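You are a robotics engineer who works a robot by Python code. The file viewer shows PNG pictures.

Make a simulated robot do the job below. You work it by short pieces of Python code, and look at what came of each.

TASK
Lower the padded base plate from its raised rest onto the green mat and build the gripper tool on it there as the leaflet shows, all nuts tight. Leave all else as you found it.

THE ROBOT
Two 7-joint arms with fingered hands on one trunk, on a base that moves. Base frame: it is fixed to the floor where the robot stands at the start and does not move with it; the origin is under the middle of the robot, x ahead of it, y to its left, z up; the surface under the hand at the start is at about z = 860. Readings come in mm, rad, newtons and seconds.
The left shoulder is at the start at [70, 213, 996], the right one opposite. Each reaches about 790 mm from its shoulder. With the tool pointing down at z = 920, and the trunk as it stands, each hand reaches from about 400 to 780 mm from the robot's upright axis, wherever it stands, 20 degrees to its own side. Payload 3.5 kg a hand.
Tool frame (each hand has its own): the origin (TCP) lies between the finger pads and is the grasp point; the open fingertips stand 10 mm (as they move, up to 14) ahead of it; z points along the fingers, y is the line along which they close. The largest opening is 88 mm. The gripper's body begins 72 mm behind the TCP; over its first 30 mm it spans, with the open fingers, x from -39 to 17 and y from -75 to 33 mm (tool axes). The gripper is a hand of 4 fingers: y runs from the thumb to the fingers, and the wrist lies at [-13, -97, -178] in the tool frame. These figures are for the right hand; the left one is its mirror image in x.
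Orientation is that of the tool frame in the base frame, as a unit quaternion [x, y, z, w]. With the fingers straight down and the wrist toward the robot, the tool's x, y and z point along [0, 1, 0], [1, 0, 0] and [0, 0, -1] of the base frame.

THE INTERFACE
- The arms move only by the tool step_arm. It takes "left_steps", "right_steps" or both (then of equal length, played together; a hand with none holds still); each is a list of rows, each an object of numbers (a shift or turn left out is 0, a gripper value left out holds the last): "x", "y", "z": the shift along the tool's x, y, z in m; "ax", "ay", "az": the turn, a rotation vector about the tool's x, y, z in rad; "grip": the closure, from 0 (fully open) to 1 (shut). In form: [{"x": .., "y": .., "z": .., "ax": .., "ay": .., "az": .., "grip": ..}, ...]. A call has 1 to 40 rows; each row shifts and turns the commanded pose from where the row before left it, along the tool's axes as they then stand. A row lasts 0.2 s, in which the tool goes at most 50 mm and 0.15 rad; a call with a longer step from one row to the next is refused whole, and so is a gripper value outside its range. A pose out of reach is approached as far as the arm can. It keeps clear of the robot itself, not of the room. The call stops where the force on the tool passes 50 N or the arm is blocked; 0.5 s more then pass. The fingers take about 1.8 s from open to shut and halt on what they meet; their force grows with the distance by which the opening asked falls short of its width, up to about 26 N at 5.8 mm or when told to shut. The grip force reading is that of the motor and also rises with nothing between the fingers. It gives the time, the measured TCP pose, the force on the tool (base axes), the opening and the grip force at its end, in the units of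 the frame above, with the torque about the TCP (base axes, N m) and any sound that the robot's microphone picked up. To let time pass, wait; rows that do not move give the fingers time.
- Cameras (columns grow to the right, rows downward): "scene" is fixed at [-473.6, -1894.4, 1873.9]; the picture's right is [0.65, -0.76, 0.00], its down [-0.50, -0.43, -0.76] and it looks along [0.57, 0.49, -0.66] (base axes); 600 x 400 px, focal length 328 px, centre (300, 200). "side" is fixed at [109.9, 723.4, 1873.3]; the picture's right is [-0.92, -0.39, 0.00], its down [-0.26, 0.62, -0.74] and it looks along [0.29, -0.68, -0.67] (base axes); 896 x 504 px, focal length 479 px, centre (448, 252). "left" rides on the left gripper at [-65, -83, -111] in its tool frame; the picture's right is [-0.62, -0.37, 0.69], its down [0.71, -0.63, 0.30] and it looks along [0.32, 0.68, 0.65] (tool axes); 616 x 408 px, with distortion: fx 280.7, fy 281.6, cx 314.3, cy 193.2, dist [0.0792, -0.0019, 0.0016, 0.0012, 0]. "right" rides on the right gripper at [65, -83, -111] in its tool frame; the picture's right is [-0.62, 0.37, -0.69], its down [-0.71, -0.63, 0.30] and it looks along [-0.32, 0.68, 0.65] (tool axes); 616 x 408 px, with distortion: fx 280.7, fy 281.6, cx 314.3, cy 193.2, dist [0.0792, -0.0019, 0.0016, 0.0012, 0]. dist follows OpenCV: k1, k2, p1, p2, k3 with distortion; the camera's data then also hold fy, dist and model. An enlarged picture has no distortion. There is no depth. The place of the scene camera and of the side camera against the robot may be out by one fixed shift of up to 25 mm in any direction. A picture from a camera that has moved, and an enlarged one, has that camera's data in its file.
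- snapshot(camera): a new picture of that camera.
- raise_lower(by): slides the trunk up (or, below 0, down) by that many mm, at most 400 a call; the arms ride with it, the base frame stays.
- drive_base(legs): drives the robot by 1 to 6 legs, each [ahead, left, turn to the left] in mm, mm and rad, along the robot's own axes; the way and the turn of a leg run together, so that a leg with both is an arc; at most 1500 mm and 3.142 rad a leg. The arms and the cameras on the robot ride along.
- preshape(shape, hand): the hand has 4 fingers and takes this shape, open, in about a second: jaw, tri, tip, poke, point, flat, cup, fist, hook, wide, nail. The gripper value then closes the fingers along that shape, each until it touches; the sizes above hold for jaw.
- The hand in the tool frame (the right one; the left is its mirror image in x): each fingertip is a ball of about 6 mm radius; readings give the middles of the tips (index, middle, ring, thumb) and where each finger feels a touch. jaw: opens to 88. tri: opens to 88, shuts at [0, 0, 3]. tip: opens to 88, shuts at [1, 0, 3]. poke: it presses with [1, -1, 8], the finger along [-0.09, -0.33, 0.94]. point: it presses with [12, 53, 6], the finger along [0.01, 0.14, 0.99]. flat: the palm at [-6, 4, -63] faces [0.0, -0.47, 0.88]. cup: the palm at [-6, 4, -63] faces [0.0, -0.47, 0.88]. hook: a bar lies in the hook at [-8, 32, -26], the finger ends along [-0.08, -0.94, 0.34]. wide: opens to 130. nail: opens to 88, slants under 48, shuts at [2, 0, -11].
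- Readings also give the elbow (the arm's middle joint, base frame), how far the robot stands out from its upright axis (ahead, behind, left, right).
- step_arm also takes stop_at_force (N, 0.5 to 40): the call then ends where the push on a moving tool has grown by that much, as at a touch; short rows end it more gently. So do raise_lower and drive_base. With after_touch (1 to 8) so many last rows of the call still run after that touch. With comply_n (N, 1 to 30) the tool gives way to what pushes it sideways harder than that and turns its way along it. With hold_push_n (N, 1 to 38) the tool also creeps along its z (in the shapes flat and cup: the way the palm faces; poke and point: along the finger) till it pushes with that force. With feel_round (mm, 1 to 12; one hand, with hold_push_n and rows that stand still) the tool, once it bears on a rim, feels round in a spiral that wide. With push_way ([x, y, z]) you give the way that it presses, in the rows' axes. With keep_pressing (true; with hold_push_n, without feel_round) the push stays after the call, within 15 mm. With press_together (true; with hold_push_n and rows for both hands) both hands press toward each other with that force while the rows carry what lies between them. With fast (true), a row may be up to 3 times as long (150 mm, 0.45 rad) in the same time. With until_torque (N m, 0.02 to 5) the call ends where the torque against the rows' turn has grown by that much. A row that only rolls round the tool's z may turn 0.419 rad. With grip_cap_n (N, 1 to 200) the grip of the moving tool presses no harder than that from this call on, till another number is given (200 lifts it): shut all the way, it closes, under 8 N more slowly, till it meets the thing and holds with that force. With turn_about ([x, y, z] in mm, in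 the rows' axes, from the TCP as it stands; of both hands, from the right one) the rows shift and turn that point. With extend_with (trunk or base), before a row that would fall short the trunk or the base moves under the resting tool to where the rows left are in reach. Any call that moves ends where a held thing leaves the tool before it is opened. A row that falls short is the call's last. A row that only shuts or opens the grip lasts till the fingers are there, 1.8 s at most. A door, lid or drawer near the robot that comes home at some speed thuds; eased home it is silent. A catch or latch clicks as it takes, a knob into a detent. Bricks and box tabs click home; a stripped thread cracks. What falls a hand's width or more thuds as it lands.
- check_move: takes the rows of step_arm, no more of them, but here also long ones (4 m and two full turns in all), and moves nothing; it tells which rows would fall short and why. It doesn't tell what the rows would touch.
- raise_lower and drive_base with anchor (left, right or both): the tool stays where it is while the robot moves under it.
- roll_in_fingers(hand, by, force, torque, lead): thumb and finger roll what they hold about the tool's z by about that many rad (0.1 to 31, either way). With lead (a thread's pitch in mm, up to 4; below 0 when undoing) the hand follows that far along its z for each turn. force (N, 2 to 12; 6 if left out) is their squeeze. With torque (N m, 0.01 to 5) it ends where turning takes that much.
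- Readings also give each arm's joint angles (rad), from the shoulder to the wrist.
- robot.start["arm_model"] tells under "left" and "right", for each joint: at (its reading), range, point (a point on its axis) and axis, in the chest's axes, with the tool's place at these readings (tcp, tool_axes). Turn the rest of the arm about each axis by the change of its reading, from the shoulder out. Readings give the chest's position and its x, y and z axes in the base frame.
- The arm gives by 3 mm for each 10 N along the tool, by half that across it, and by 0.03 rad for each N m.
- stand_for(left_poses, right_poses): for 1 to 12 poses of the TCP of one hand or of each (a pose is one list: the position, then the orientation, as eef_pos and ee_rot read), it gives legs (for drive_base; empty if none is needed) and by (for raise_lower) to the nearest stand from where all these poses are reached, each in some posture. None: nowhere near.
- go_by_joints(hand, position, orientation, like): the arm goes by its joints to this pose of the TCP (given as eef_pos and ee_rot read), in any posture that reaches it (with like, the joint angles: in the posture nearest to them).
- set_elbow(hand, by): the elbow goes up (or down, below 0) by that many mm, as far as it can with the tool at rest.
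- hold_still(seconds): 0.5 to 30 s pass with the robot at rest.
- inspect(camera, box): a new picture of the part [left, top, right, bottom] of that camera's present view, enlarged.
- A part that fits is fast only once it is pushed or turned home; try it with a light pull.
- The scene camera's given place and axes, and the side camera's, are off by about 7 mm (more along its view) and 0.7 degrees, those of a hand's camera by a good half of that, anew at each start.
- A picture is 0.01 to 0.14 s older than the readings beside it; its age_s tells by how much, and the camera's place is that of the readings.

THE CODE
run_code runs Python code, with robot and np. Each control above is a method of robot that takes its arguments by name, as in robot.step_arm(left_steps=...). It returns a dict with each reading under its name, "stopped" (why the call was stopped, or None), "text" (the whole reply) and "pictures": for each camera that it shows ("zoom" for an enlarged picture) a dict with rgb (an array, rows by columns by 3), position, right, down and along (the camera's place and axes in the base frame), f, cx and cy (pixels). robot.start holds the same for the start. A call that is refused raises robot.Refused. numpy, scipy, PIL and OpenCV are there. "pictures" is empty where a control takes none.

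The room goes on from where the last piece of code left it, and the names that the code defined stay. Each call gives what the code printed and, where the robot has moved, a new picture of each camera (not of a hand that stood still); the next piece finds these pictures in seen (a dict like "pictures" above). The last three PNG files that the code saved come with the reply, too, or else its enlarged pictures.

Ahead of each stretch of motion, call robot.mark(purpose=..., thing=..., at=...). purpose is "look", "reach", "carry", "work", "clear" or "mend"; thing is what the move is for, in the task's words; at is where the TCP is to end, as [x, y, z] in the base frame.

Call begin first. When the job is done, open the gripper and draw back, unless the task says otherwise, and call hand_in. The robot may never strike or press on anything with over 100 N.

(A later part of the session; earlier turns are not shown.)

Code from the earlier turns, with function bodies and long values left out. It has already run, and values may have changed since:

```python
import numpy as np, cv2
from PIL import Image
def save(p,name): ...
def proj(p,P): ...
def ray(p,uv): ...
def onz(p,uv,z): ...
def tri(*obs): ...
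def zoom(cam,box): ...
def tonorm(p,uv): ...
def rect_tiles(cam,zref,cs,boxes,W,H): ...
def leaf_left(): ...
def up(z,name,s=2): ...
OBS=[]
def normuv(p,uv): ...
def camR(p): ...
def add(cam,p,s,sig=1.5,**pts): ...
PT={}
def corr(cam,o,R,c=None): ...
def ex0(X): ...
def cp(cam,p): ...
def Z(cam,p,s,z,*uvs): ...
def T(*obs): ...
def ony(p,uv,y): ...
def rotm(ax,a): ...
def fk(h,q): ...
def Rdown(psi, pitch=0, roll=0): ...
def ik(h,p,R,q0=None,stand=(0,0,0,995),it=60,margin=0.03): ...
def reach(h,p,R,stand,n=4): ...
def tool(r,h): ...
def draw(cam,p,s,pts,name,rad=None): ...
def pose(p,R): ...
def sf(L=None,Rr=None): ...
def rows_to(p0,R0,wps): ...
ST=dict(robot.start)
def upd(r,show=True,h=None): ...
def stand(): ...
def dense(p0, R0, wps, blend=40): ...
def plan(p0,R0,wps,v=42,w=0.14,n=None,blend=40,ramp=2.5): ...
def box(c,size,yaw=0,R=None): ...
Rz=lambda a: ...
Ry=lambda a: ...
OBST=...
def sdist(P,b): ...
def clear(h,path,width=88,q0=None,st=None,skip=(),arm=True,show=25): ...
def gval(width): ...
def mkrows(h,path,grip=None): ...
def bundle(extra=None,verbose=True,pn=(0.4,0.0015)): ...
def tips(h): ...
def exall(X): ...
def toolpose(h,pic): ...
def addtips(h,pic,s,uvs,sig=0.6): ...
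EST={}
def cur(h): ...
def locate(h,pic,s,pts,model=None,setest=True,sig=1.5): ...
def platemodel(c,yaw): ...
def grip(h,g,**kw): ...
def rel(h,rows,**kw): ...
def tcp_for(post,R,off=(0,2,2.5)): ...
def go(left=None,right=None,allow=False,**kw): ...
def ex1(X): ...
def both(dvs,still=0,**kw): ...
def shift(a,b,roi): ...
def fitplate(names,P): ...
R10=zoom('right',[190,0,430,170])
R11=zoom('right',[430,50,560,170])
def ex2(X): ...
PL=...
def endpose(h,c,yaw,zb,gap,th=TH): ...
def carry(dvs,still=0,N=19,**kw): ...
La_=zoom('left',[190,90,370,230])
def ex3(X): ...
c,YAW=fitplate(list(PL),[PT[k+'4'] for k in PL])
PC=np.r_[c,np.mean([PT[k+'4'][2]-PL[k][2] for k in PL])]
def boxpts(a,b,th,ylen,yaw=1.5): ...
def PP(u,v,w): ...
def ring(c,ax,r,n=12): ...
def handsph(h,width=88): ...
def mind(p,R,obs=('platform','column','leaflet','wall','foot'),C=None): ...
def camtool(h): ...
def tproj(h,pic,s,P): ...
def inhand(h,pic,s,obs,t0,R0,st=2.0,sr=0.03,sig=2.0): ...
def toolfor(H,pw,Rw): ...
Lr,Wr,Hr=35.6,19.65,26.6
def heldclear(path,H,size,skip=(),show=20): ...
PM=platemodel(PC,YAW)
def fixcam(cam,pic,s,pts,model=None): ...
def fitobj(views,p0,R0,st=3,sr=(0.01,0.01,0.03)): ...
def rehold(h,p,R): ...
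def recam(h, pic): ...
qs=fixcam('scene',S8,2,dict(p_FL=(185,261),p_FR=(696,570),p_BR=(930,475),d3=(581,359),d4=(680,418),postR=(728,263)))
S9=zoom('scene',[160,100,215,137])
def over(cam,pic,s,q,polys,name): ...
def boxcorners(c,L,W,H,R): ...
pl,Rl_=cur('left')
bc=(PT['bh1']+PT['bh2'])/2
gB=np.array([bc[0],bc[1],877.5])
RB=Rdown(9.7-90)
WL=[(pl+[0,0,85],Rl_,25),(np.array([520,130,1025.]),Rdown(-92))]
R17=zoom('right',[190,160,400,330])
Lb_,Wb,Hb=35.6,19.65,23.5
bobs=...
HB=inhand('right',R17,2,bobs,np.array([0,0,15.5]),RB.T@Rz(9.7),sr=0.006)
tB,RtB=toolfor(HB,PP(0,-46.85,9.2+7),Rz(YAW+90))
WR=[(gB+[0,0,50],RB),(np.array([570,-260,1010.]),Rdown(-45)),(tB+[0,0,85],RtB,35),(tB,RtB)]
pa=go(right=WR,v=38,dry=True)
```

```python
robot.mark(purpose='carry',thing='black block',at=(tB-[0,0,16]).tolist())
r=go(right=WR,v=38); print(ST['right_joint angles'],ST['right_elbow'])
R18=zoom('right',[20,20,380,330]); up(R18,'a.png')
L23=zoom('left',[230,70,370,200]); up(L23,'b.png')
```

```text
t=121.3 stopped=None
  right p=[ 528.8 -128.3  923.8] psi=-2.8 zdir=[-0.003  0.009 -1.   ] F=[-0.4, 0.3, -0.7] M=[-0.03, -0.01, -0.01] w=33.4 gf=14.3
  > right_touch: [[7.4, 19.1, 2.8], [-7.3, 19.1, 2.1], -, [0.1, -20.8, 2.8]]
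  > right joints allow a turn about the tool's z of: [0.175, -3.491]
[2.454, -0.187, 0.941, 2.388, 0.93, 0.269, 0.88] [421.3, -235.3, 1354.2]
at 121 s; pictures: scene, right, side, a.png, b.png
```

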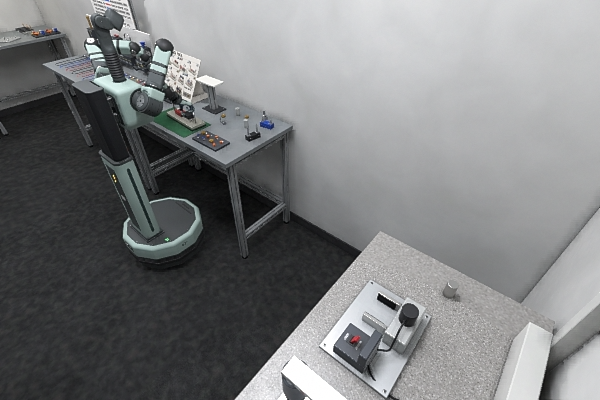

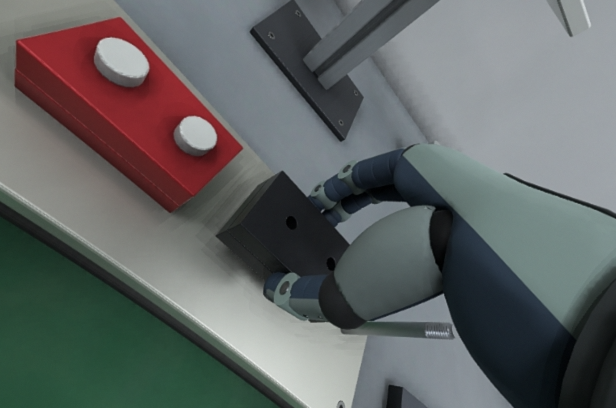

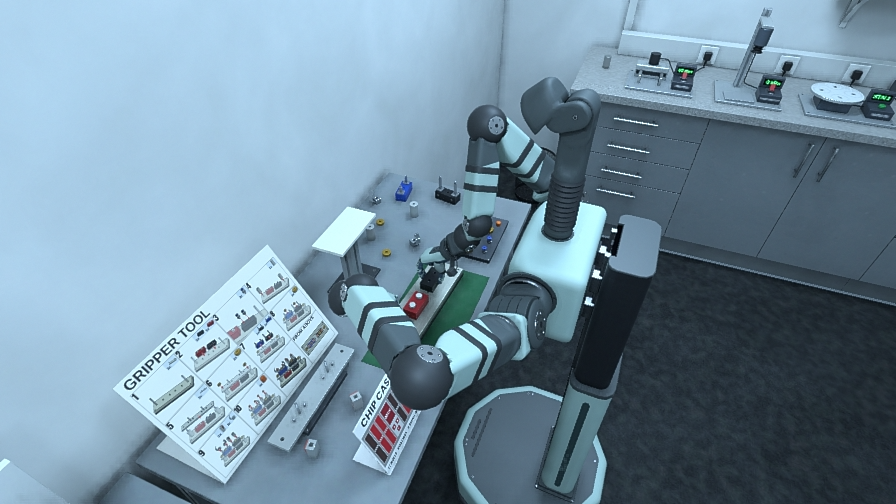

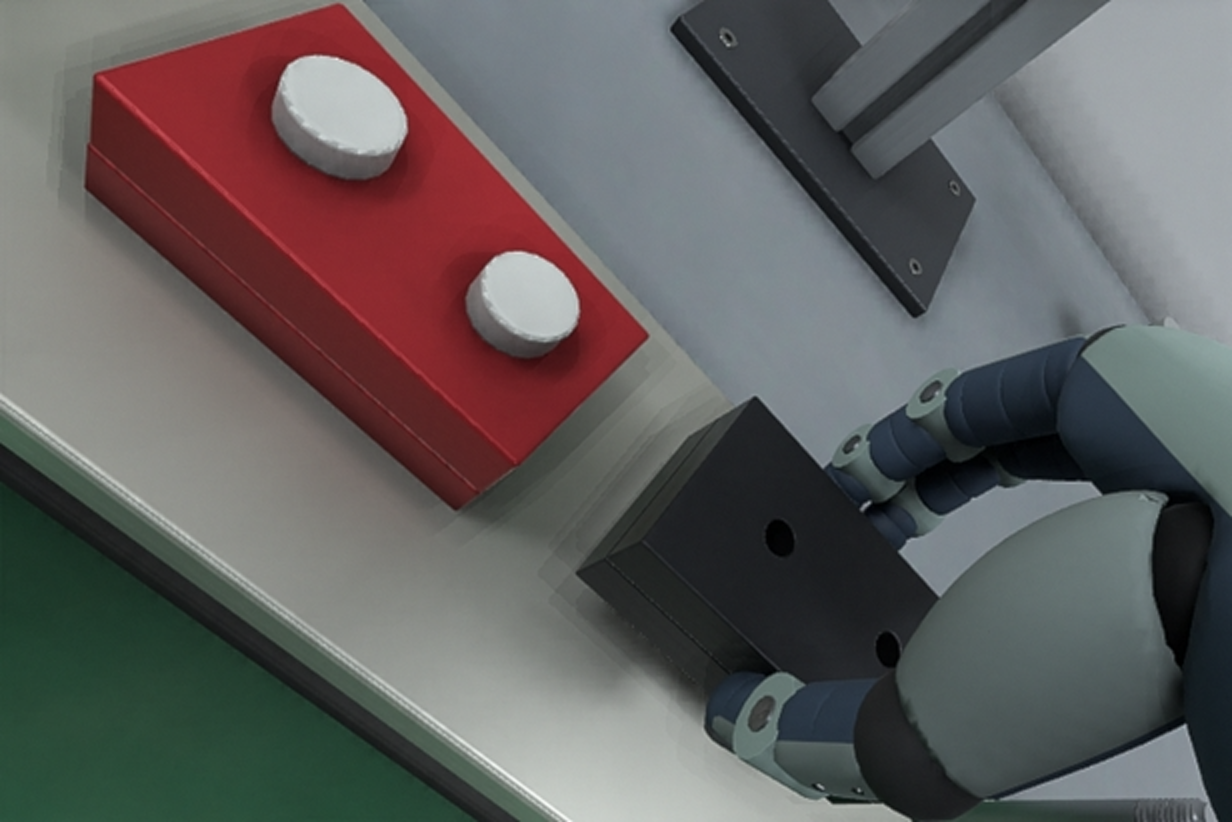

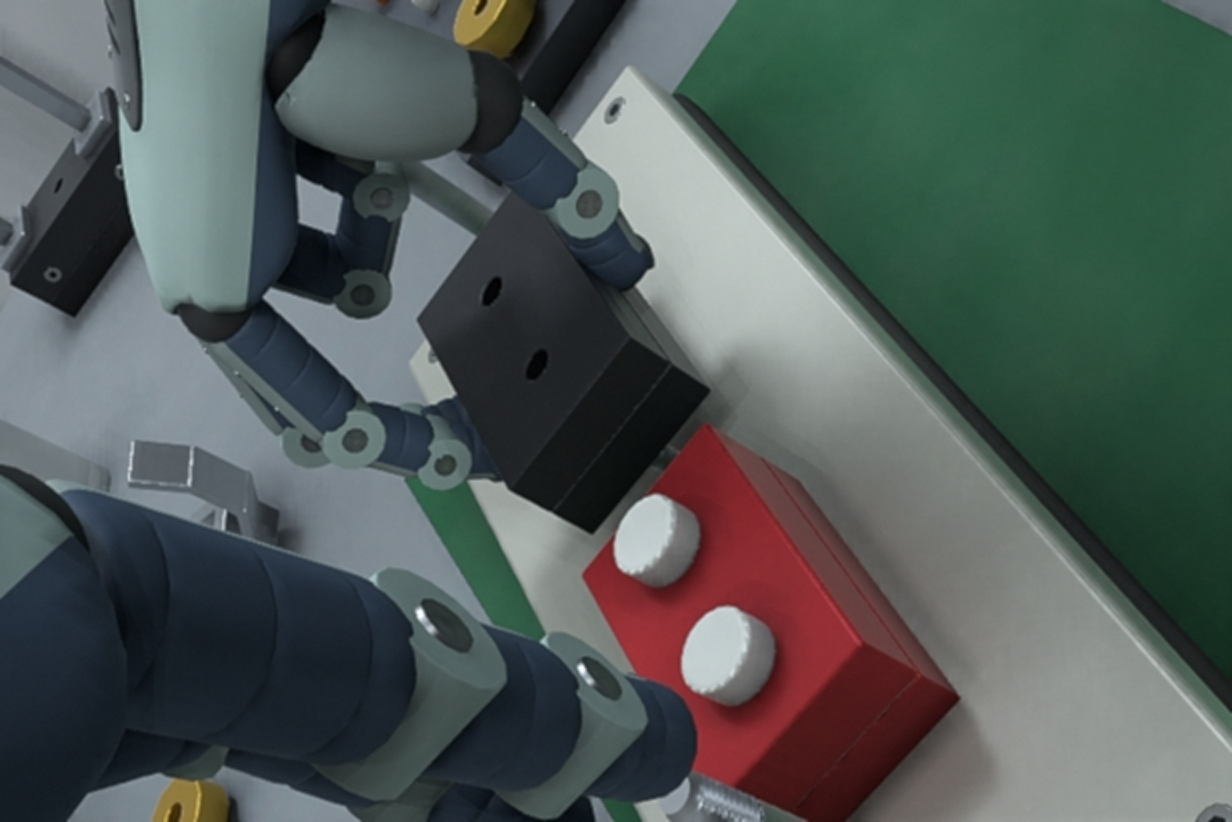

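```python
for nm,u in(('N',-19.65),('F',19.65)):
    for n2,v in(('L',82.45),('R',11.25)):
        PM['r'+nm+n2+'t']=PP(u,v,Hr); PM['r'+nm+n2+'b']=PP(u,v,0)
for k in('f_FL','f_FR','f_BR','f_BL'): PM[k]=PT[k]
qr=locate('right',R18,2,dict(rNLt=(96,75),rFLt=(342,2),rFRt=(649,336),rNRt=(516,467),rNRb=(458,511),rNLb=(86,188),f_FL=(728,37),f_FR=(915,267),f_BR=(955,187)),PM,sig=2.5)
ql=locate('left',L23,2,dict(rNRt=(707,425),rFRt=(583,575),rNLt=(863,642),rNLb=(959,698),rNRb=(800,481),p_FR=(615,109)),PM,sig=2.5)
o1=[((Lb_,-Wb,Hb),(755,397)),((Lb_,Wb,Hb),(643,542)),((Lb_,Wb,0),(577,572)),((15.95,0,Hb),(780,537)),((-15.95,0,Hb),(888,649))]
o2=[((Lb_,Wb,Hb),(631,336)),((Lb_,Wb,0),(710,391)),((Lb_,-Wb,Hb),(505,484)),((Lb_,-Wb,0),(592,534)),((-Lb_,-Wb,Hb),(417,321)),((15.95,0,Hb),(536,363)),((-15.95,0,Hb),(491,291))]
pb,Rb=fitobj([(qr,2,o1,2),(ql,2,o2,2)],PP(0,-46.85,16),Rz(YAW+90))
```

```text
right shift [-0.4  1.  -0.9] [-0.02 -0.02 -0.07] res 0.9 tool [ 527.5 -127.5  922.9] reading [528.8, -128.3, 923.8]
left shift [-0.  -0.2 -0.5] [-0.02 -0.01  0.11] res 1.3 tool [ 518.8  130.8 1018.9] reading [518.7, 131.4, 1020.0]
obj in plate frame [ -1.33 -45.09  16.04] rot [-0.28 -0.58 -0.05] res [ 1.3 -1.   0.4  0.1 -0.5  0.2  0.3  0.5 -0.1 -0.1 -0.9 -0.6  0.5 -0.6
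  1.2  1.5 -0.2 -0.2 -0.4 -0.6  0.6  0.3  0.8  0.4]
at 121 s; pictures: none, as the robot has not moved
```

```python
HB=rehold('right',pb,Rb)
robot.mark(purpose='work',thing='black block',at=[528.5,-129,906.5])
t1,R1=toolfor(HB,PP(0,-46.85,11.5),Rz(YAW+90)); t2,_=toolfor(HB,PP(0,-46.85,-2),Rz(YAW+90)); print('home z',t2[2]+2)
r=go(right=[(t1,R1,1),(t2,R1)],v=2.5,stop_at_force=7,allow=True)
if ST['right_eef_pos'][2]<t2[2]+5:
    r=rel('right',[{}]*5,hold_push_n=15)
L24=zoom('left',[230,70,370,200])
over('left',L24,2,ql,[boxcorners(PP(0,-46.85,0),Lb_,Wb,Hb,Rz(YAW+90))],'b.png')
```

```text
home z 906.8111983496291
t=123.6 stopped=None
  right p=[ 530.3 -131.2  906.8] psi=-2.6 zdir=[-0.014  0.012 -1.   ] F=[-1.6, 1.7, 1.1] M=[0.03, -0.02, 0.07] w=32.4 gf=15.0
  > right_touch: [[7.2, 19.2, 2.8], [-8.4, 18.5, 3.1], -, [1.2, -21.2, 3.1]]
  > right joints allow a turn about the tool's z of: [0.175, -3.491]
t=124.9 stopped=None
  right p=[ 530.5 -132.2  903.6] psi=-2.8 zdir=[-0.01   0.013 -1.   ] F=[-3.5, 0.1, 10.8] M=[0.03, 0.05, 0.03] w=33.5 gf=14.5
  > left_mean force: [0.09, 0.02, 0.1]
  > right_mean force: [-2.87, 0.79, 9.52]
  > right_touch: [[8.3, 17.9, 3.0], [-6.9, 18.3, 3.5], -, [0.9, -22.2, 1.9]]
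  > right joints allow a turn about the tool's z of: [0.0, -3.491]
at 125 s; pictures: scene, right, side, b.png
```

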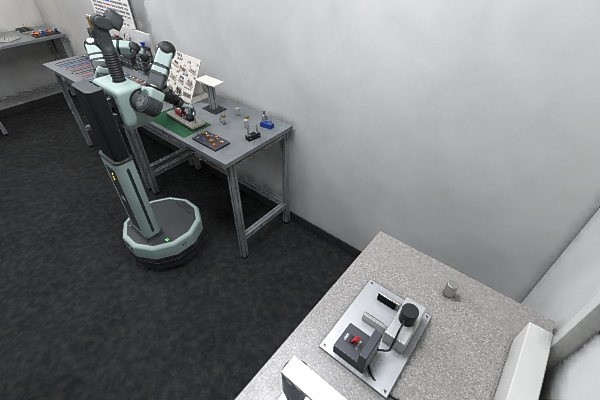

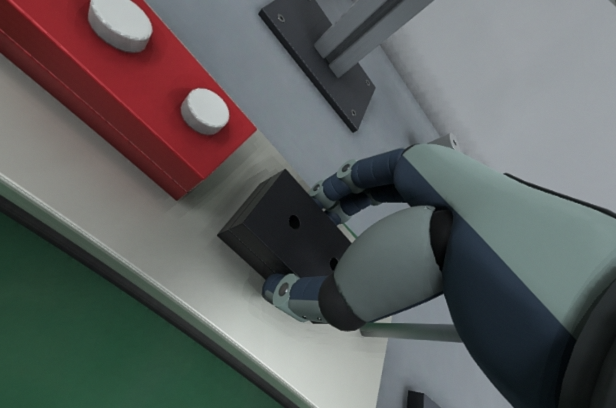

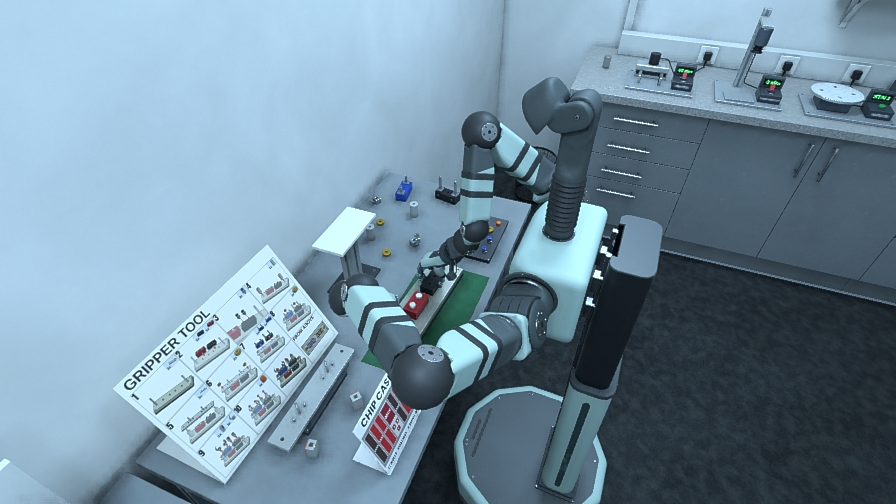

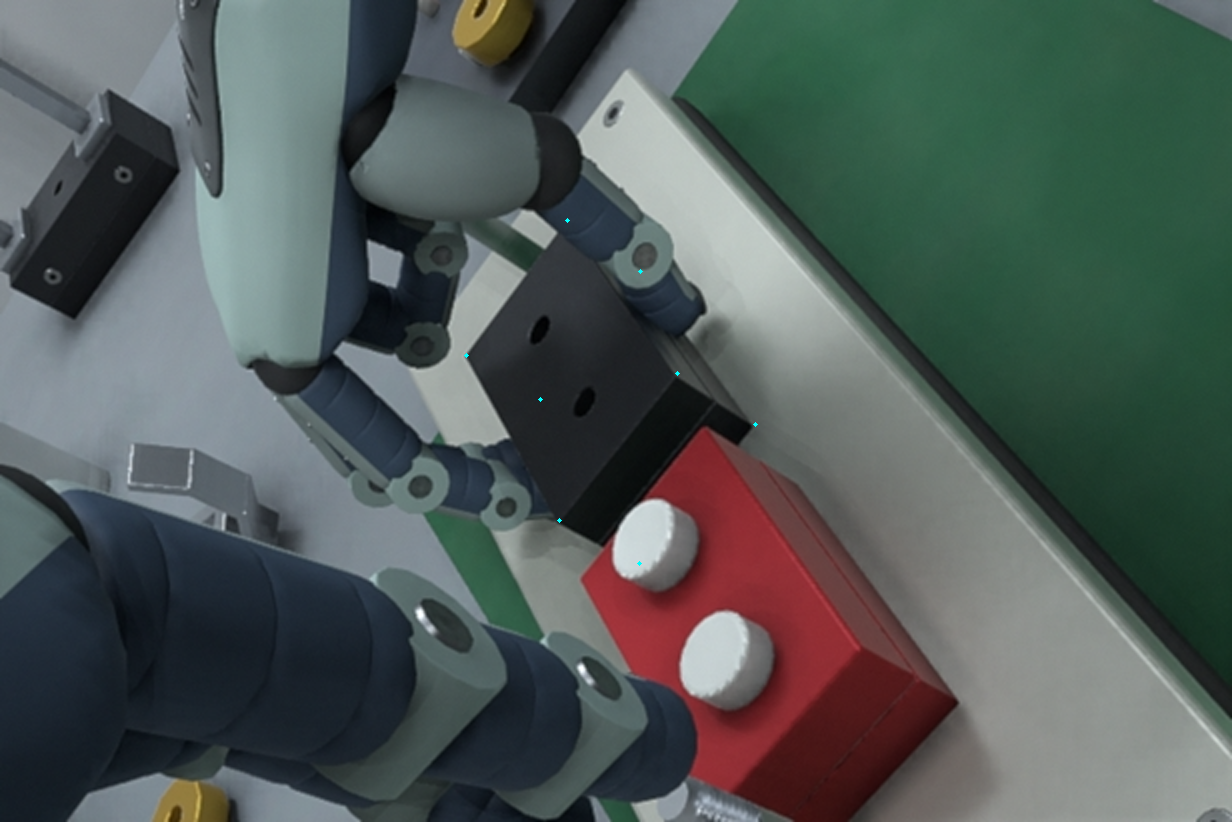

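```python
robot.mark(purpose='clear',thing='black block',at=[505,-304,960])
EST.pop('right',None)
r=grip('right',gval(52))
OBST['black']=box(PP(0,-46.85,11.75),(39.4,71.2,23.5),YAW)
pr,Rr_=cur('right'); RF=Rdown(45)
WR=[(pr+[0,0,95],Rdown(0),30),(np.array([525,-250,1005.]),Rdown(25)),(np.array([505,-304,945.]),RF)]
pa=go(right=WR,dry=True); clear('right',pa['right'],52)
r=go(right=WR,v=40)
robot.mark(purpose='reach',thing='fitting',at=[447.6,-335.2,888])
upd(robot.preshape(shape='tip',hand='right'),False); print(ST['right_fingertips'])
r=upd(robot.drive_base(legs=[[-57,-31,0]])); EST.clear(); print(ST['robot x, y, heading'],ST['right_joint angles'])
R19=zoom('right',[120,100,400,330]); up(R19,'a.png')
```

```text
t=127.6 stopped=None
  right p=[ 531.5 -131.3  904. ] psi=-2.8 zdir=[-0.01  0.01 -1.  ] F=[0.1, 0.0, 0.8] M=[-0.03, -0.02, -0.01] w=51.2 gf=0.1
  > left_mean force: [-0.08, -0.01, 0.0]
  > right_mean force: [-0.43, -0.07, -0.21]
  > right joints allow a turn about the tool's z of: [0.175, -3.491]
  tips [[6.7, 31.9, 3.1], [-7.2, 32.1, 3.4], [-20.8, -5.9, -47.7], [-0.7, -33.0, 2.0]]
10 rows; ['right hand would fall short: row 5, 6, 7, 8, 9, 10 (row 5: joint 4 at its end (1 is at the shoulder); short by 38.0 mm and 0.14 rad; the last pose is in reach with the trunk moved by 50.0 mm; with extend_with the robot looks for a place from which the rows are in reach)']
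right ikerr 28.2 {'plate': (20, 'tip', 0), 'black': (3, 'tip', 0)}
10 rows; ['right hand would fall short: row 5, 6, 7, 8, 9, 10 (row 5: joint 4 at its end (1 is at the shoulder); short by 37.0 mm and 0.122 rad; the last pose is in reach with the trunk moved by 50.0 mm; with extend_with the robot looks for a place from which the rows are in reach)']
Traceback (most recent call last):
  File "code72", line 9, in <module>
    r=go(right=WR,v=40)
  File "code36", line 4, in go
    r=_go2(left=left,right=right,**kw)
  File "code24", line 10, in go
    r=_go(left=left,right=right,**kw)
  File "code15", line 105, in go
    raise RuntimeError('out of reach')
RuntimeError: out of reach
at 128 s; pictures: scene, right, side
```

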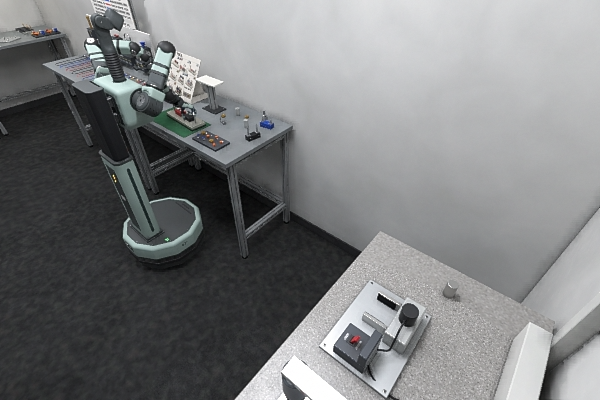

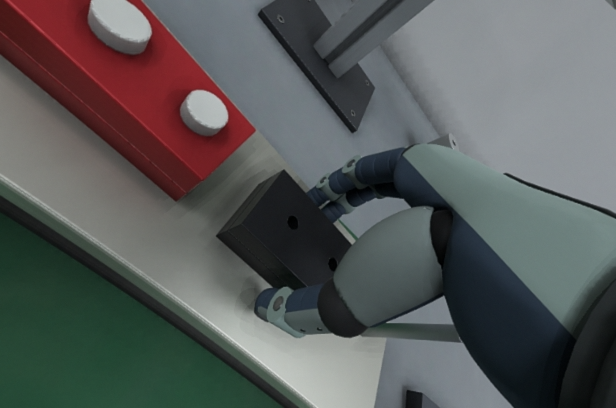

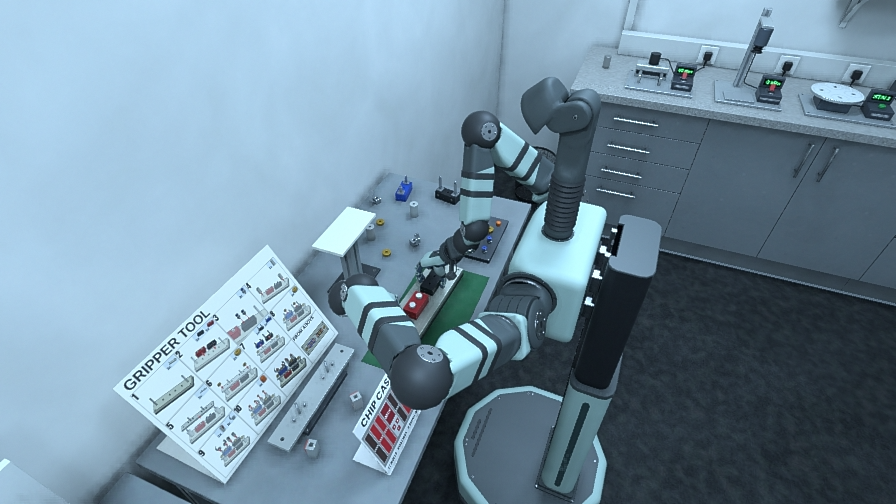

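```python
RF=Rdown(80)
WR=[(pr+[8,0,92],Rdown(0),30),(np.array([575,-235,1005.]),Rdown(45)),(np.array([505,-304,945.]),RF)]
pa=go(right=WR,dry=True); clear('right',pa['right'],52)
r=go(right=WR,v=40)
robot.mark(purpose='reach',thing='fitting',at=[447.6,-335.2,888])
upd(robot.preshape(shape='tip',hand='right'),False); print(ST['right_fingertips'])
r=upd(robot.drive_base(legs=[[-57,-31,0]])); EST.clear(); print(ST['robot x, y, heading'],ST['right_joint angles'])
R19=zoom('right',[120,100,400,330]); up(R19,'a.png')
```

```text
14 rows; ['every row is in reach']
right ikerr 0.1 {'plate': (21, 'tip', 0), 'black': (2, 'tip', 0)}
t=131.0 stopped=None
  right p=[ 502.9 -305.4  940. ] psi=79.9 zdir=[-0.006 -0.001 -1.   ] F=[-0.3, -0.1, 0.7] M=[-0.02, -0.03, 0.0] w=51.5 gf=0.0
  > right joints allow a turn about the tool's z of: [0.349, -1.745]
  est reset [-2.1 -1.4 -5. ]
[[-0.2, 48.4, 1.6], [-7.7, -2.1, -35.6], [-20.9, -6.0, -46.0], [-0.2, -50.8, 0.4]]
t=133.8 stopped=None
  left p=[ 461.5   97.6 1021.3] psi=-91.9 zdir=[-0.004  0.002 -1.   ] F=[-0.5, -0.2, 0.6] M=[0.01, 0.02, -0.02] w=79.4 gf=0.1
  right p=[ 445.2 -337.3  941. ] psi=79.9 zdir=[-0.006 -0.001 -1.   ] F=[0.2, 0.0, -1.2] M=[-0.01, 0.01, 0.01] w=76.0 gf=0.0
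[100.1, -129.7, 0.006] [2.63, 1.194, 0.429, 2.325, 0.635, -0.393, -1.831]
at 135 s; pictures: scene, right, left, side, a.png
```

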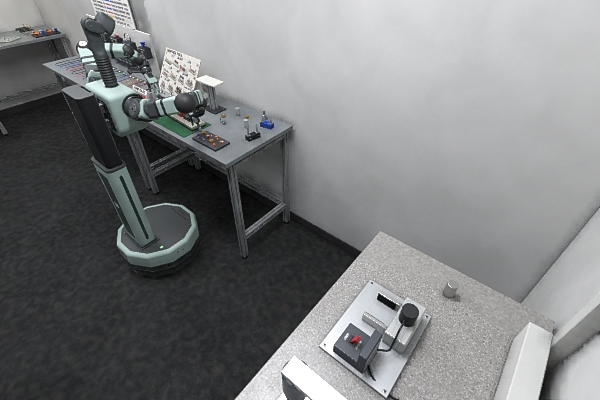

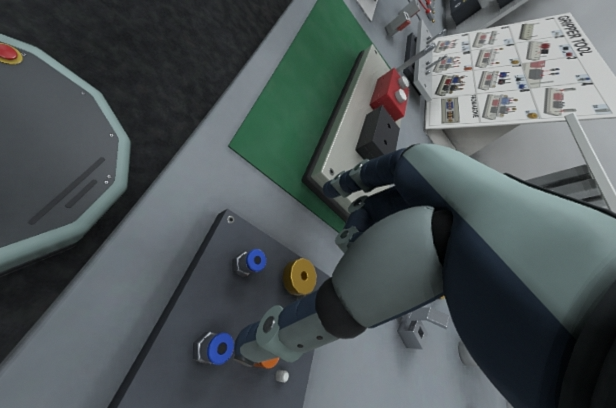

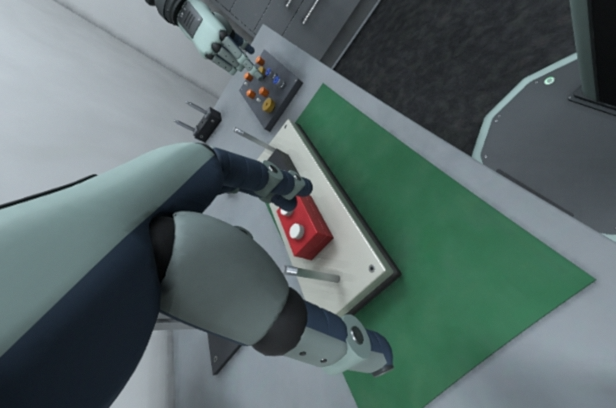

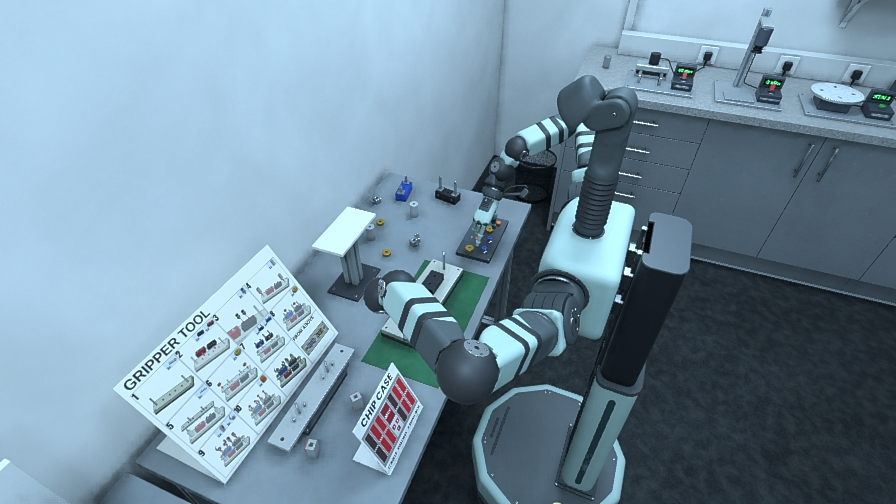

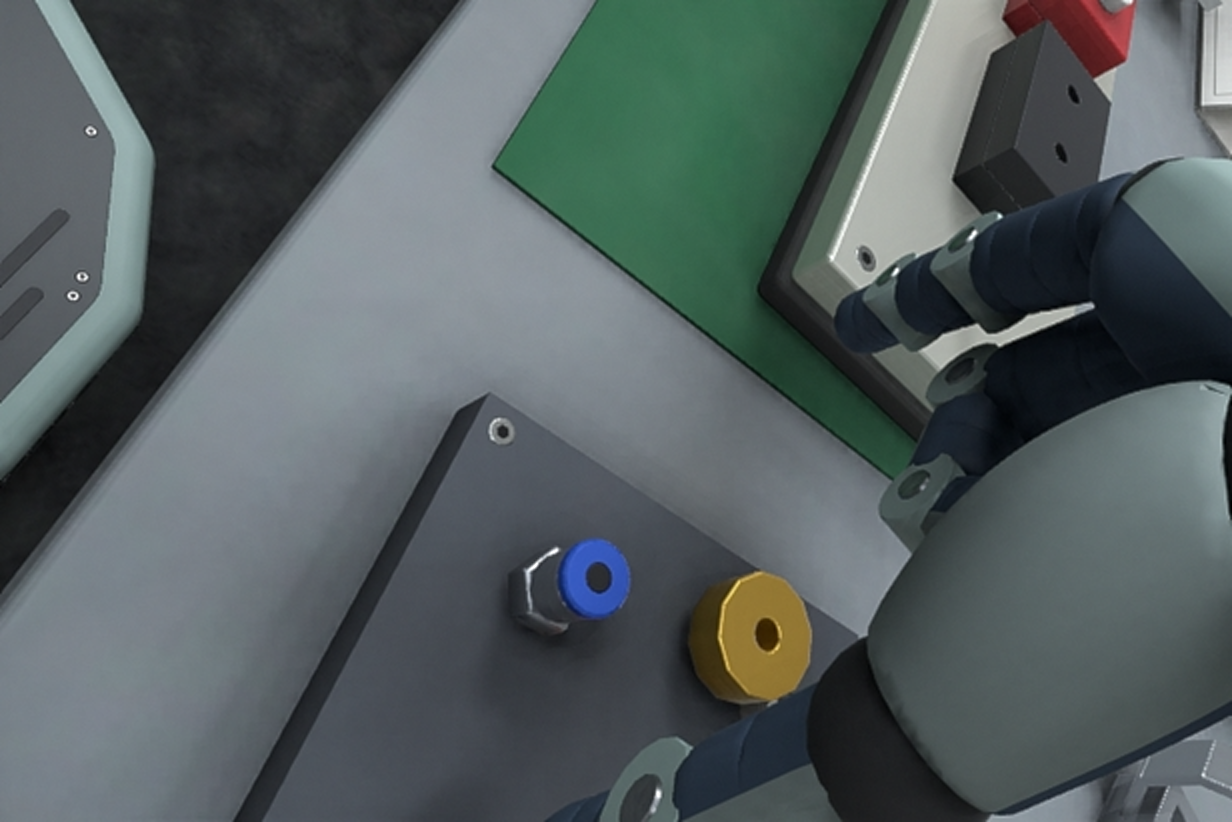

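```python
R19f=seen['right']
add('right',R19,2,ft1=(598,577),ts1=(502,431),n3=(767,634),p_FR4=(866,258))
add('right',R19f,1,sig=0.8,ft2=(222.5,348.5))
OBS[:]=[o for o in OBS if not (o['n'] in('p_FR4',) and False)]
names=bundle(exall,1,pn=(0.7,0.0015))
for n in('ft1','ft2','ts1','n3','n4','c1','c2','c3','c4'): print(n,PT[n].round(1))
c,y_=fitplate(list(PL),[PT[k+'4'] for k in PL]); print(c,y_,np.mean([PT[k+'4'][2]-PL[k][2] for k in PL]),PC,YAW)
qr=locate('right',R19,2,dict(ft1=(598,577),ts1=(502,431),n3=(767,634),p_FR4=(866,258)))
def dia(q,s,c,z,*uvs): return [round(2*np.linalg.norm(onz(q,np.array(u)/s,z)[:2]-c[:2]),1) for u in uvs]
print('collar',dia(qr,2,PT['ft1'],PT['ft1'][2],(598,539),(630,575),(595,615)),'n3',dia(qr,2,PT['n3'],PT['n3'][2],(765,572),(811,635),(765,699),(721,640)),'hole',dia(qr,2,PT['n3'],PT['n3'][2],(767,616),(781,634),(767,653),(754,634)))
q=cp('right',R10); print('n1',dia(q,2,PT['n1'],PT['n1'][2],(297,428),(351,482),(244,482)),'hole',dia(q,2,PT['n1'],PT['n1'][2],(297,463),(316,482),(278,482),(297,501)))
print('s1',dia(q,2,PT['s1'],PT['s1'][2],(89,27),(219,27)),'hole',dia(q,2,PT['s1'],PT['s1'][2],(133,27),(176,27)),'bh',dia(q,2,PT['bh1'],PT['bh1'][2],(961,377),(989,377)))
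q=cp('right',R11); print('n4 hole',dia(q,2,PT['n4'],PT['n4'][2],(596,618),(596,654),(614,634)), 'cap',dia(q,2,PT['c3'],PT['c3'][2]-1,(727,360),(801,345)))
```

```text
rms 0.4430187467214766
scene [ 5.9 -6.2  8. ] [-0.1   0.46 -0.16]
side [ -2.4 -11.2   8.3] [-0.22 -0.19 -0.04]
left [-0.1 -1.3  9.2] [-0.04  0.4  -0.23]
right [-0.  -0.4  1.5] [-0.14 -0.03 -0.08]
ft1 [ 447.  -335.4  894.5]
ft2 [ 448.5 -385.2  894.5]
ts1 [ 425.4 -312.   875. ]
n3 [ 491.3 -323.4  888.5]
n4 [ 464.2 -433.9  888.6]
c1 [ 483.5 -376.9  888.2]
c2 [ 509.7 -424.   887.8]
c3 [ 491.8 -486.3  888.1]
c4 [ 448.9 -477.9  888. ]
fit res 0.4
[530.27725836 -82.51480406] -2.5708322613285604 890.6798203370339 [530.62651026 -82.29656493 890.81058141] -2.5710570776794213
right shift [ 0.4 -0.3 -0.7] [-0.01  0.    0.  ] res 0.3 tool [ 444.7 -336.   941.7] reading [445.2, -337.3, 941.0]
collar [np.float64(13.5), np.float64(13.8), np.float64(13.1)] n3 [np.float64(25.5), np.float64(25.6), np.float64(25.6), np.float64(24.8)] hole [np.float64(7.3), np.float64(8.0), np.float64(7.6), np.float64(7.1)]
n1 [np.float64(25.8), np.float64(28.8), np.float64(27.5)] hole [np.float64(8.3), np.float64(10.4), np.float64(9.8), np.float64(11.1)]
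s1 [np.float64(27.4), np.float64(28.0)] hole [np.float64(8.8), np.float64(9.7)] bh [np.float64(7.6), np.float64(7.4)]
n4 hole [np.float64(6.8), np.float64(8.4), np.float64(7.3)] cap [np.float64(13.4), np.float64(15.9)]
at 135 s; pictures: none, as the robot has not moved
```

```python
PC=np.r_[c,890.7]; PM=platemodel(PC,YAW)
def setrefs():
    for nm,u in(('N',-19.65),('F',19.65)):
        for n2,v in(('L',82.45),('R',11.25)):
            PM['r'+nm+n2+'t']=PP(u,v,Hr); PM['r'+nm+n2+'b']=PP(u,v,0)
        for n2,v in(('L',-11.25),('R',-82.45)):
            PM['b'+nm+n2+'t']=PP(u,v,Hb); PM['b'+nm+n2+'b']=PP(u,v,0)
    PM['hL']=PP(0,-30.9,Hb); PM['hR']=PP(0,-62.8,Hb)
    for k in('f_FL','f_FR','f_BR','f_BL','ts1','ts2','n3','n4','ft1','ft2'): PM[k]=PT[k]
setrefs()
gF=np.r_[PT['ft1'][:2],889.7]
r=go(right=[(gF+[0,0,22],RF,10),(gF,RF)],v=16,gr=gval(26))
r=grip('right',1,grip_cap_n=8)
Ra_=zoom('right',[240,190,350,280])
robot.mark(purpose='carry',thing='fitting',at=(PM['hL']+[0,0,14]).tolist())
r=go(right=[(gF+[0,0,20],RF)],v=7)
Rb_=zoom('right',[240,190,350,280]); up(Ra_,'a.png'); up(Rb_,'b.png')
```

```text
t=138.7 stopped=None
  right p=[ 447.4 -335.6  888.7] psi=79.9 zdir=[-0.006 -0.001 -1.   ] F=[-0.1, -0.4, 0.4] M=[0.0, 0.02, 0.01] w=24.1 gf=0.0
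  > right joints allow a turn about the tool's z of: [0.524, -1.745]
t=140.2 stopped=None
  right p=[ 447.3 -335.4  888.8] psi=79.9 zdir=[-0.006 -0.001 -1.   ] F=[-0.5, 1.3, 0.4] M=[0.0, 0.0, -0.01] w=8.9 gf=8.0
  > left_mean force: [0.12, 0.09, -0.12]
  > right_mean force: [0.05, 0.5, 0.14]
  > right_touch: [[1.5, 5.1, 4.0], -, -, [-0.1, -6.6, 2.2]]
  > right joints allow a turn about the tool's z of: [0.524, -1.745]
  tips [[1.0, 10.0, 3.2], [-7.1, -3.7, -44.1], [-20.4, -5.4, -51.3], [0.1, -10.9, 1.6]]
t=141.9 stopped=None
  right p=[ 448.4 -336.1  909.8] psi=79.9 zdir=[-0.006 -0.001 -1.   ] F=[0.1, -0.5, 0.2] M=[0.0, -0.02, 0.01] w=8.9 gf=7.3
  > right_touch: [[1.1, 5.8, 3.0], -, -, [0.3, -7.2, 1.6]]
  > right joints allow a turn about the tool's z of: [0.524, -1.745]
at 142 s; pictures: scene, right, side, a.png, b.png
```

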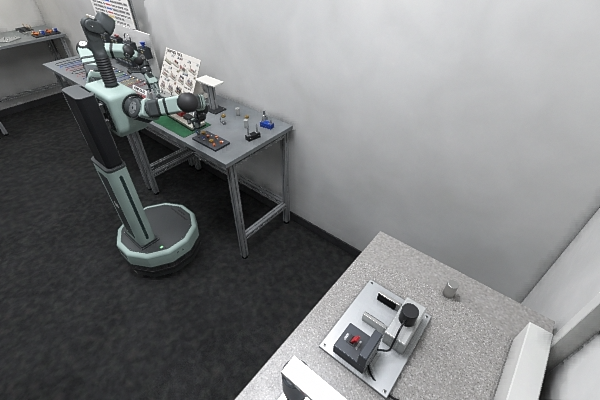

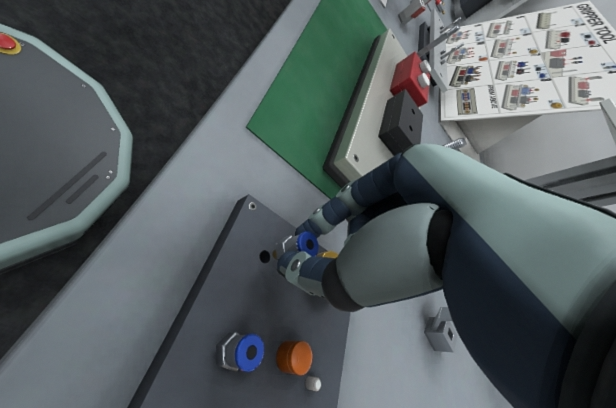

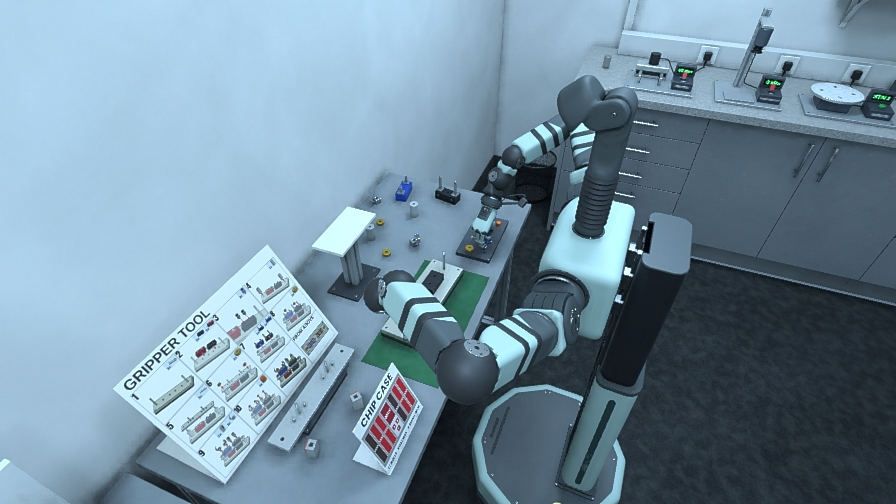

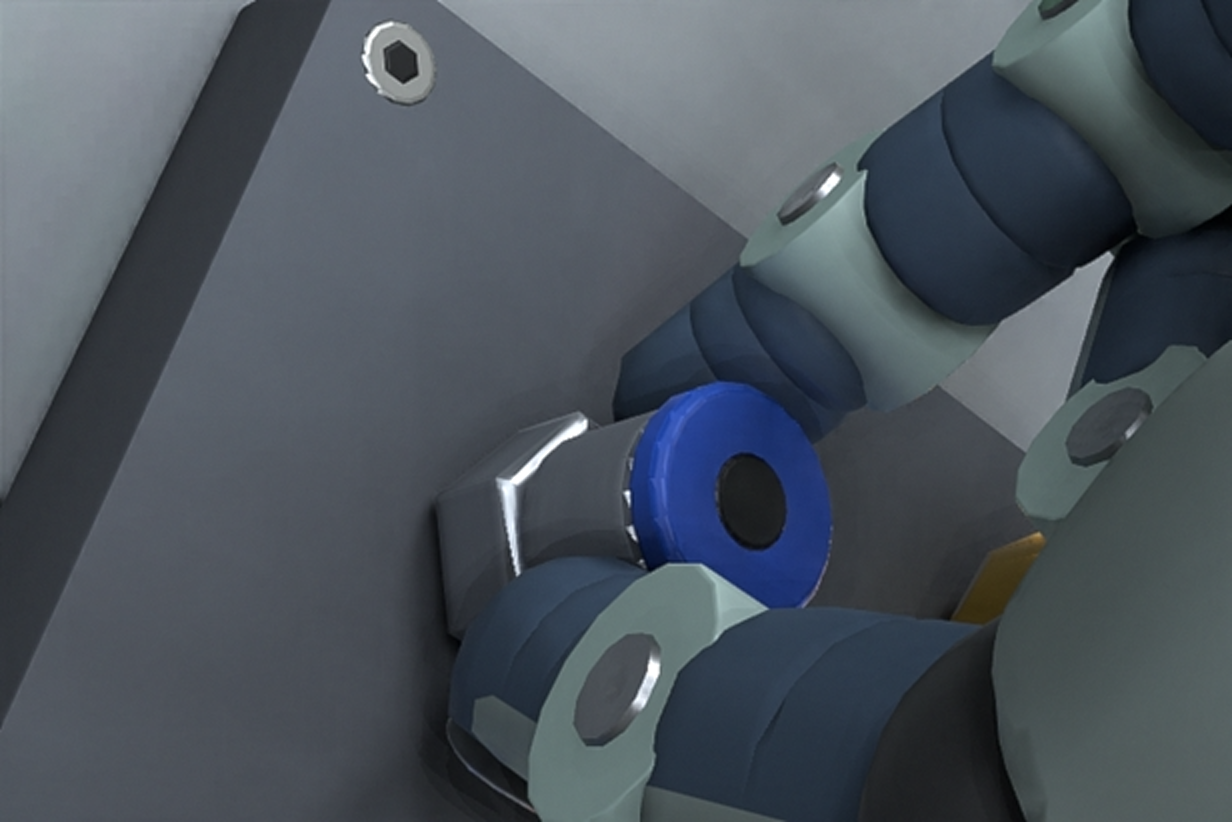

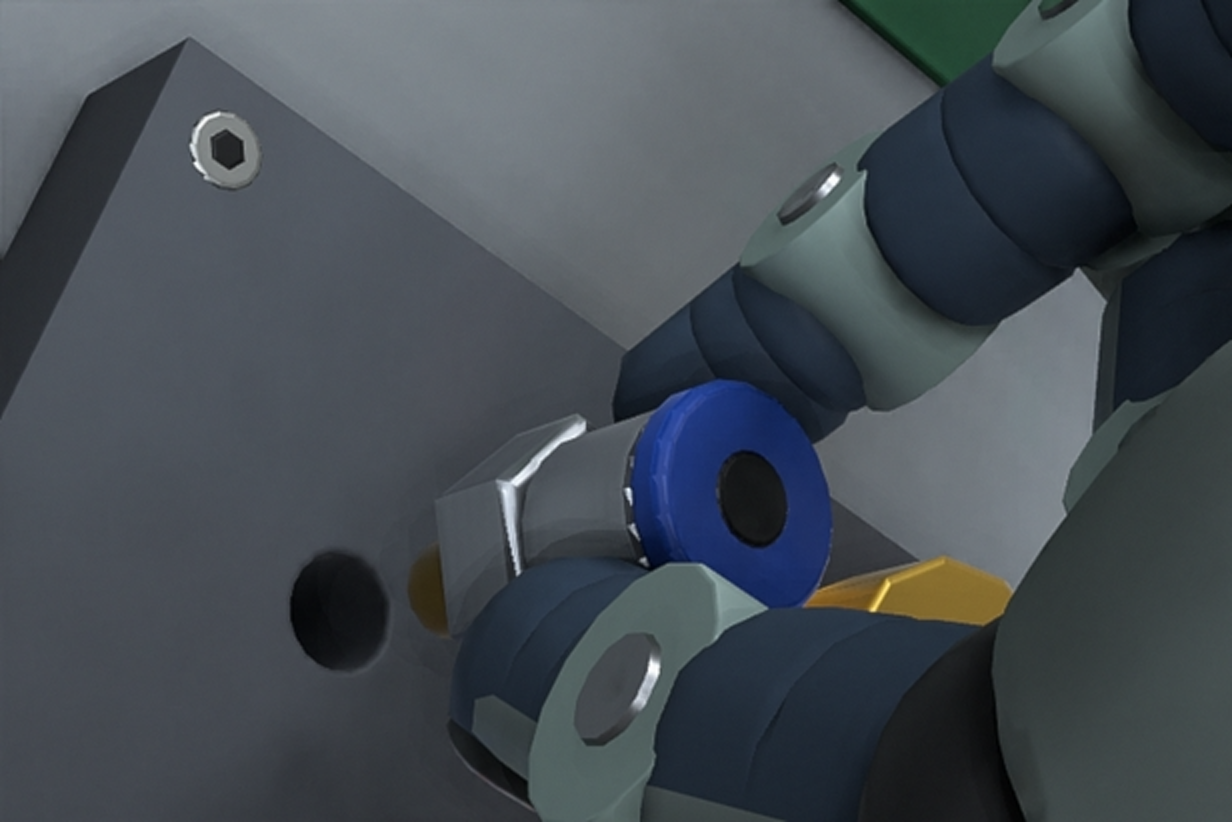

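```python
def tonz(h,pic,s,uv,z):
    o,R=camtool(h); d=R@np.r_[(np.array(uv)/s-[pic['cx'],pic['cy']])/pic['f'],1]; return o+d*(z-o[2])/d[2]
print('top in tool',tonz('right',Rb_,2,(752,499),-4.8).round(2),'tray hole',tonz('right',Rb_,2,(339,610),34.7).round(2),'stem edge',[tonz('right',Rb_,2,(408,595),z).round(1) for z in(20,22,24)])
OBST['tray']=box((476,-410,868),(120,210,14),0)
RI=Rdown(10); tF=PM['hL']+[0,0,22+6]
WR=[(gF+[8,5,70],RF),(np.array([520,-250,1000.]),Rdown(50)),(tF+[0,-8,60],RI,30),(tF,RI)]
pa=go(right=WR,dry=True); clear('right',pa['right'],14)
r=go(right=WR,v=38); print(ST['right_joint angles'])
Ra_=zoom('right',[170,130,360,330]); up(Ra_,'a.png')
La_=zoom('left',[230,120,333,190]); up(La_,'b.png')
Sa_=zoom('scene',[170,100,215,130]); up(Sa_,'c.png')
```

```text
top in tool [-0.28 -0.06 -4.8 ] tray hole [ 0.08 -0.55 34.7 ] stem edge [array([ 3.3, -4.9, 20. ]), array([ 2.3, -3.7, 22. ]), array([ 1.4, -2.5, 24. ])]
13 rows; ['every row is in reach']
right ikerr 0.1 {'black': (19, 'tip', 12)}
t=143.8 stopped=stopped in row 8 (right hand): the held thing left the tool; the commanded pose is now the measured one
  right p=[ 516.6 -247.7  993.6] psi=49.4 zdir=[-0.006 -0.004 -1.   ] F=[-0.3, 0.6, -0.7] M=[0.04, -0.04, 0.0] w=0.0 gf=1.1
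  > right joints allow a turn about the tool's z of: [4.363, -2.618]
  > heard: thud
  > stopped in row 8 (right hand): the held thing left the tool; the commanded pose is now the measured one
  est reset [ -12.3 -134.3   51.4]
Traceback (most recent call last):
  File "code76", line 9, in <module>
    r=go(right=WR,v=38); print(ST['right_joint angles'])
  File "code36", line 5, in go
    if not kw.get('dry') and r['stopped'] and not allow: raise RuntimeError('stopped: '+str(r['stopped']))
                                                         ^^^^^^^^^^^^^^^^^^^^^^^^^^^^^^^^^^^^^^^^^^^^^^^^^
RuntimeError: stopped: stopped in row 8 (right hand): the held thing left the tool; the commanded pose is now the measured one
at 144 s; pictures: scene, right, side
```

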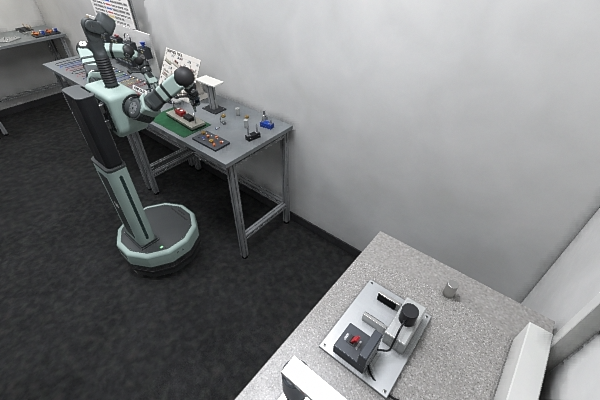

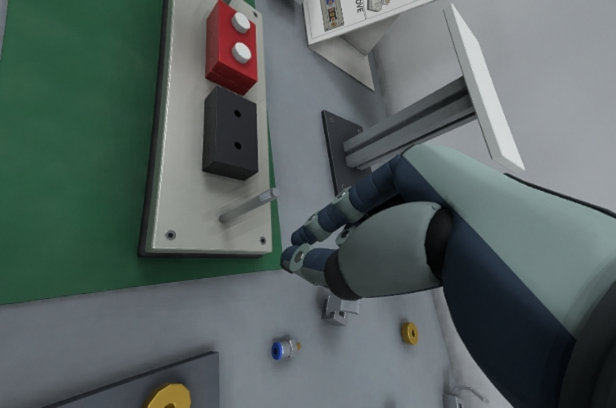

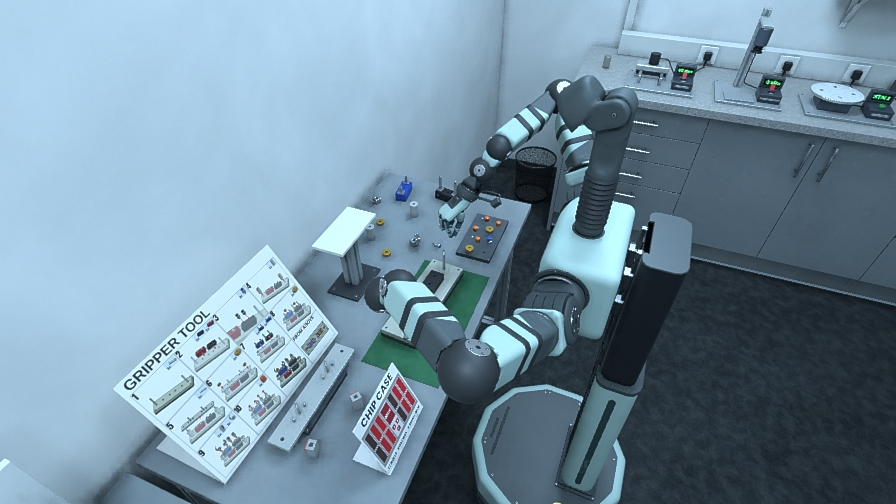

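```python
print(ST['right_fingertips'],ST['right_joint angles'])
Ra_=zoom('right',[235,315,338,385]); up(Ra_,'a.png')
Da_=zoom('side',[385,210,535,295]); up(Da_,'b.png',1.5)
Sa_=zoom('scene',[190,110,250,150]); up(Sa_,'c.png')
```

```text
[[0.5, 5.3, 4.5], [-7.2, -3.0, -40.2], [-21.3, -6.9, -47.2], [0.3, -7.5, 3.2]] [2.519, 0.766, 0.724, 2.299, 0.52, -0.058, -0.946]
at 144 s; pictures: a.png, b.png, c.png
```

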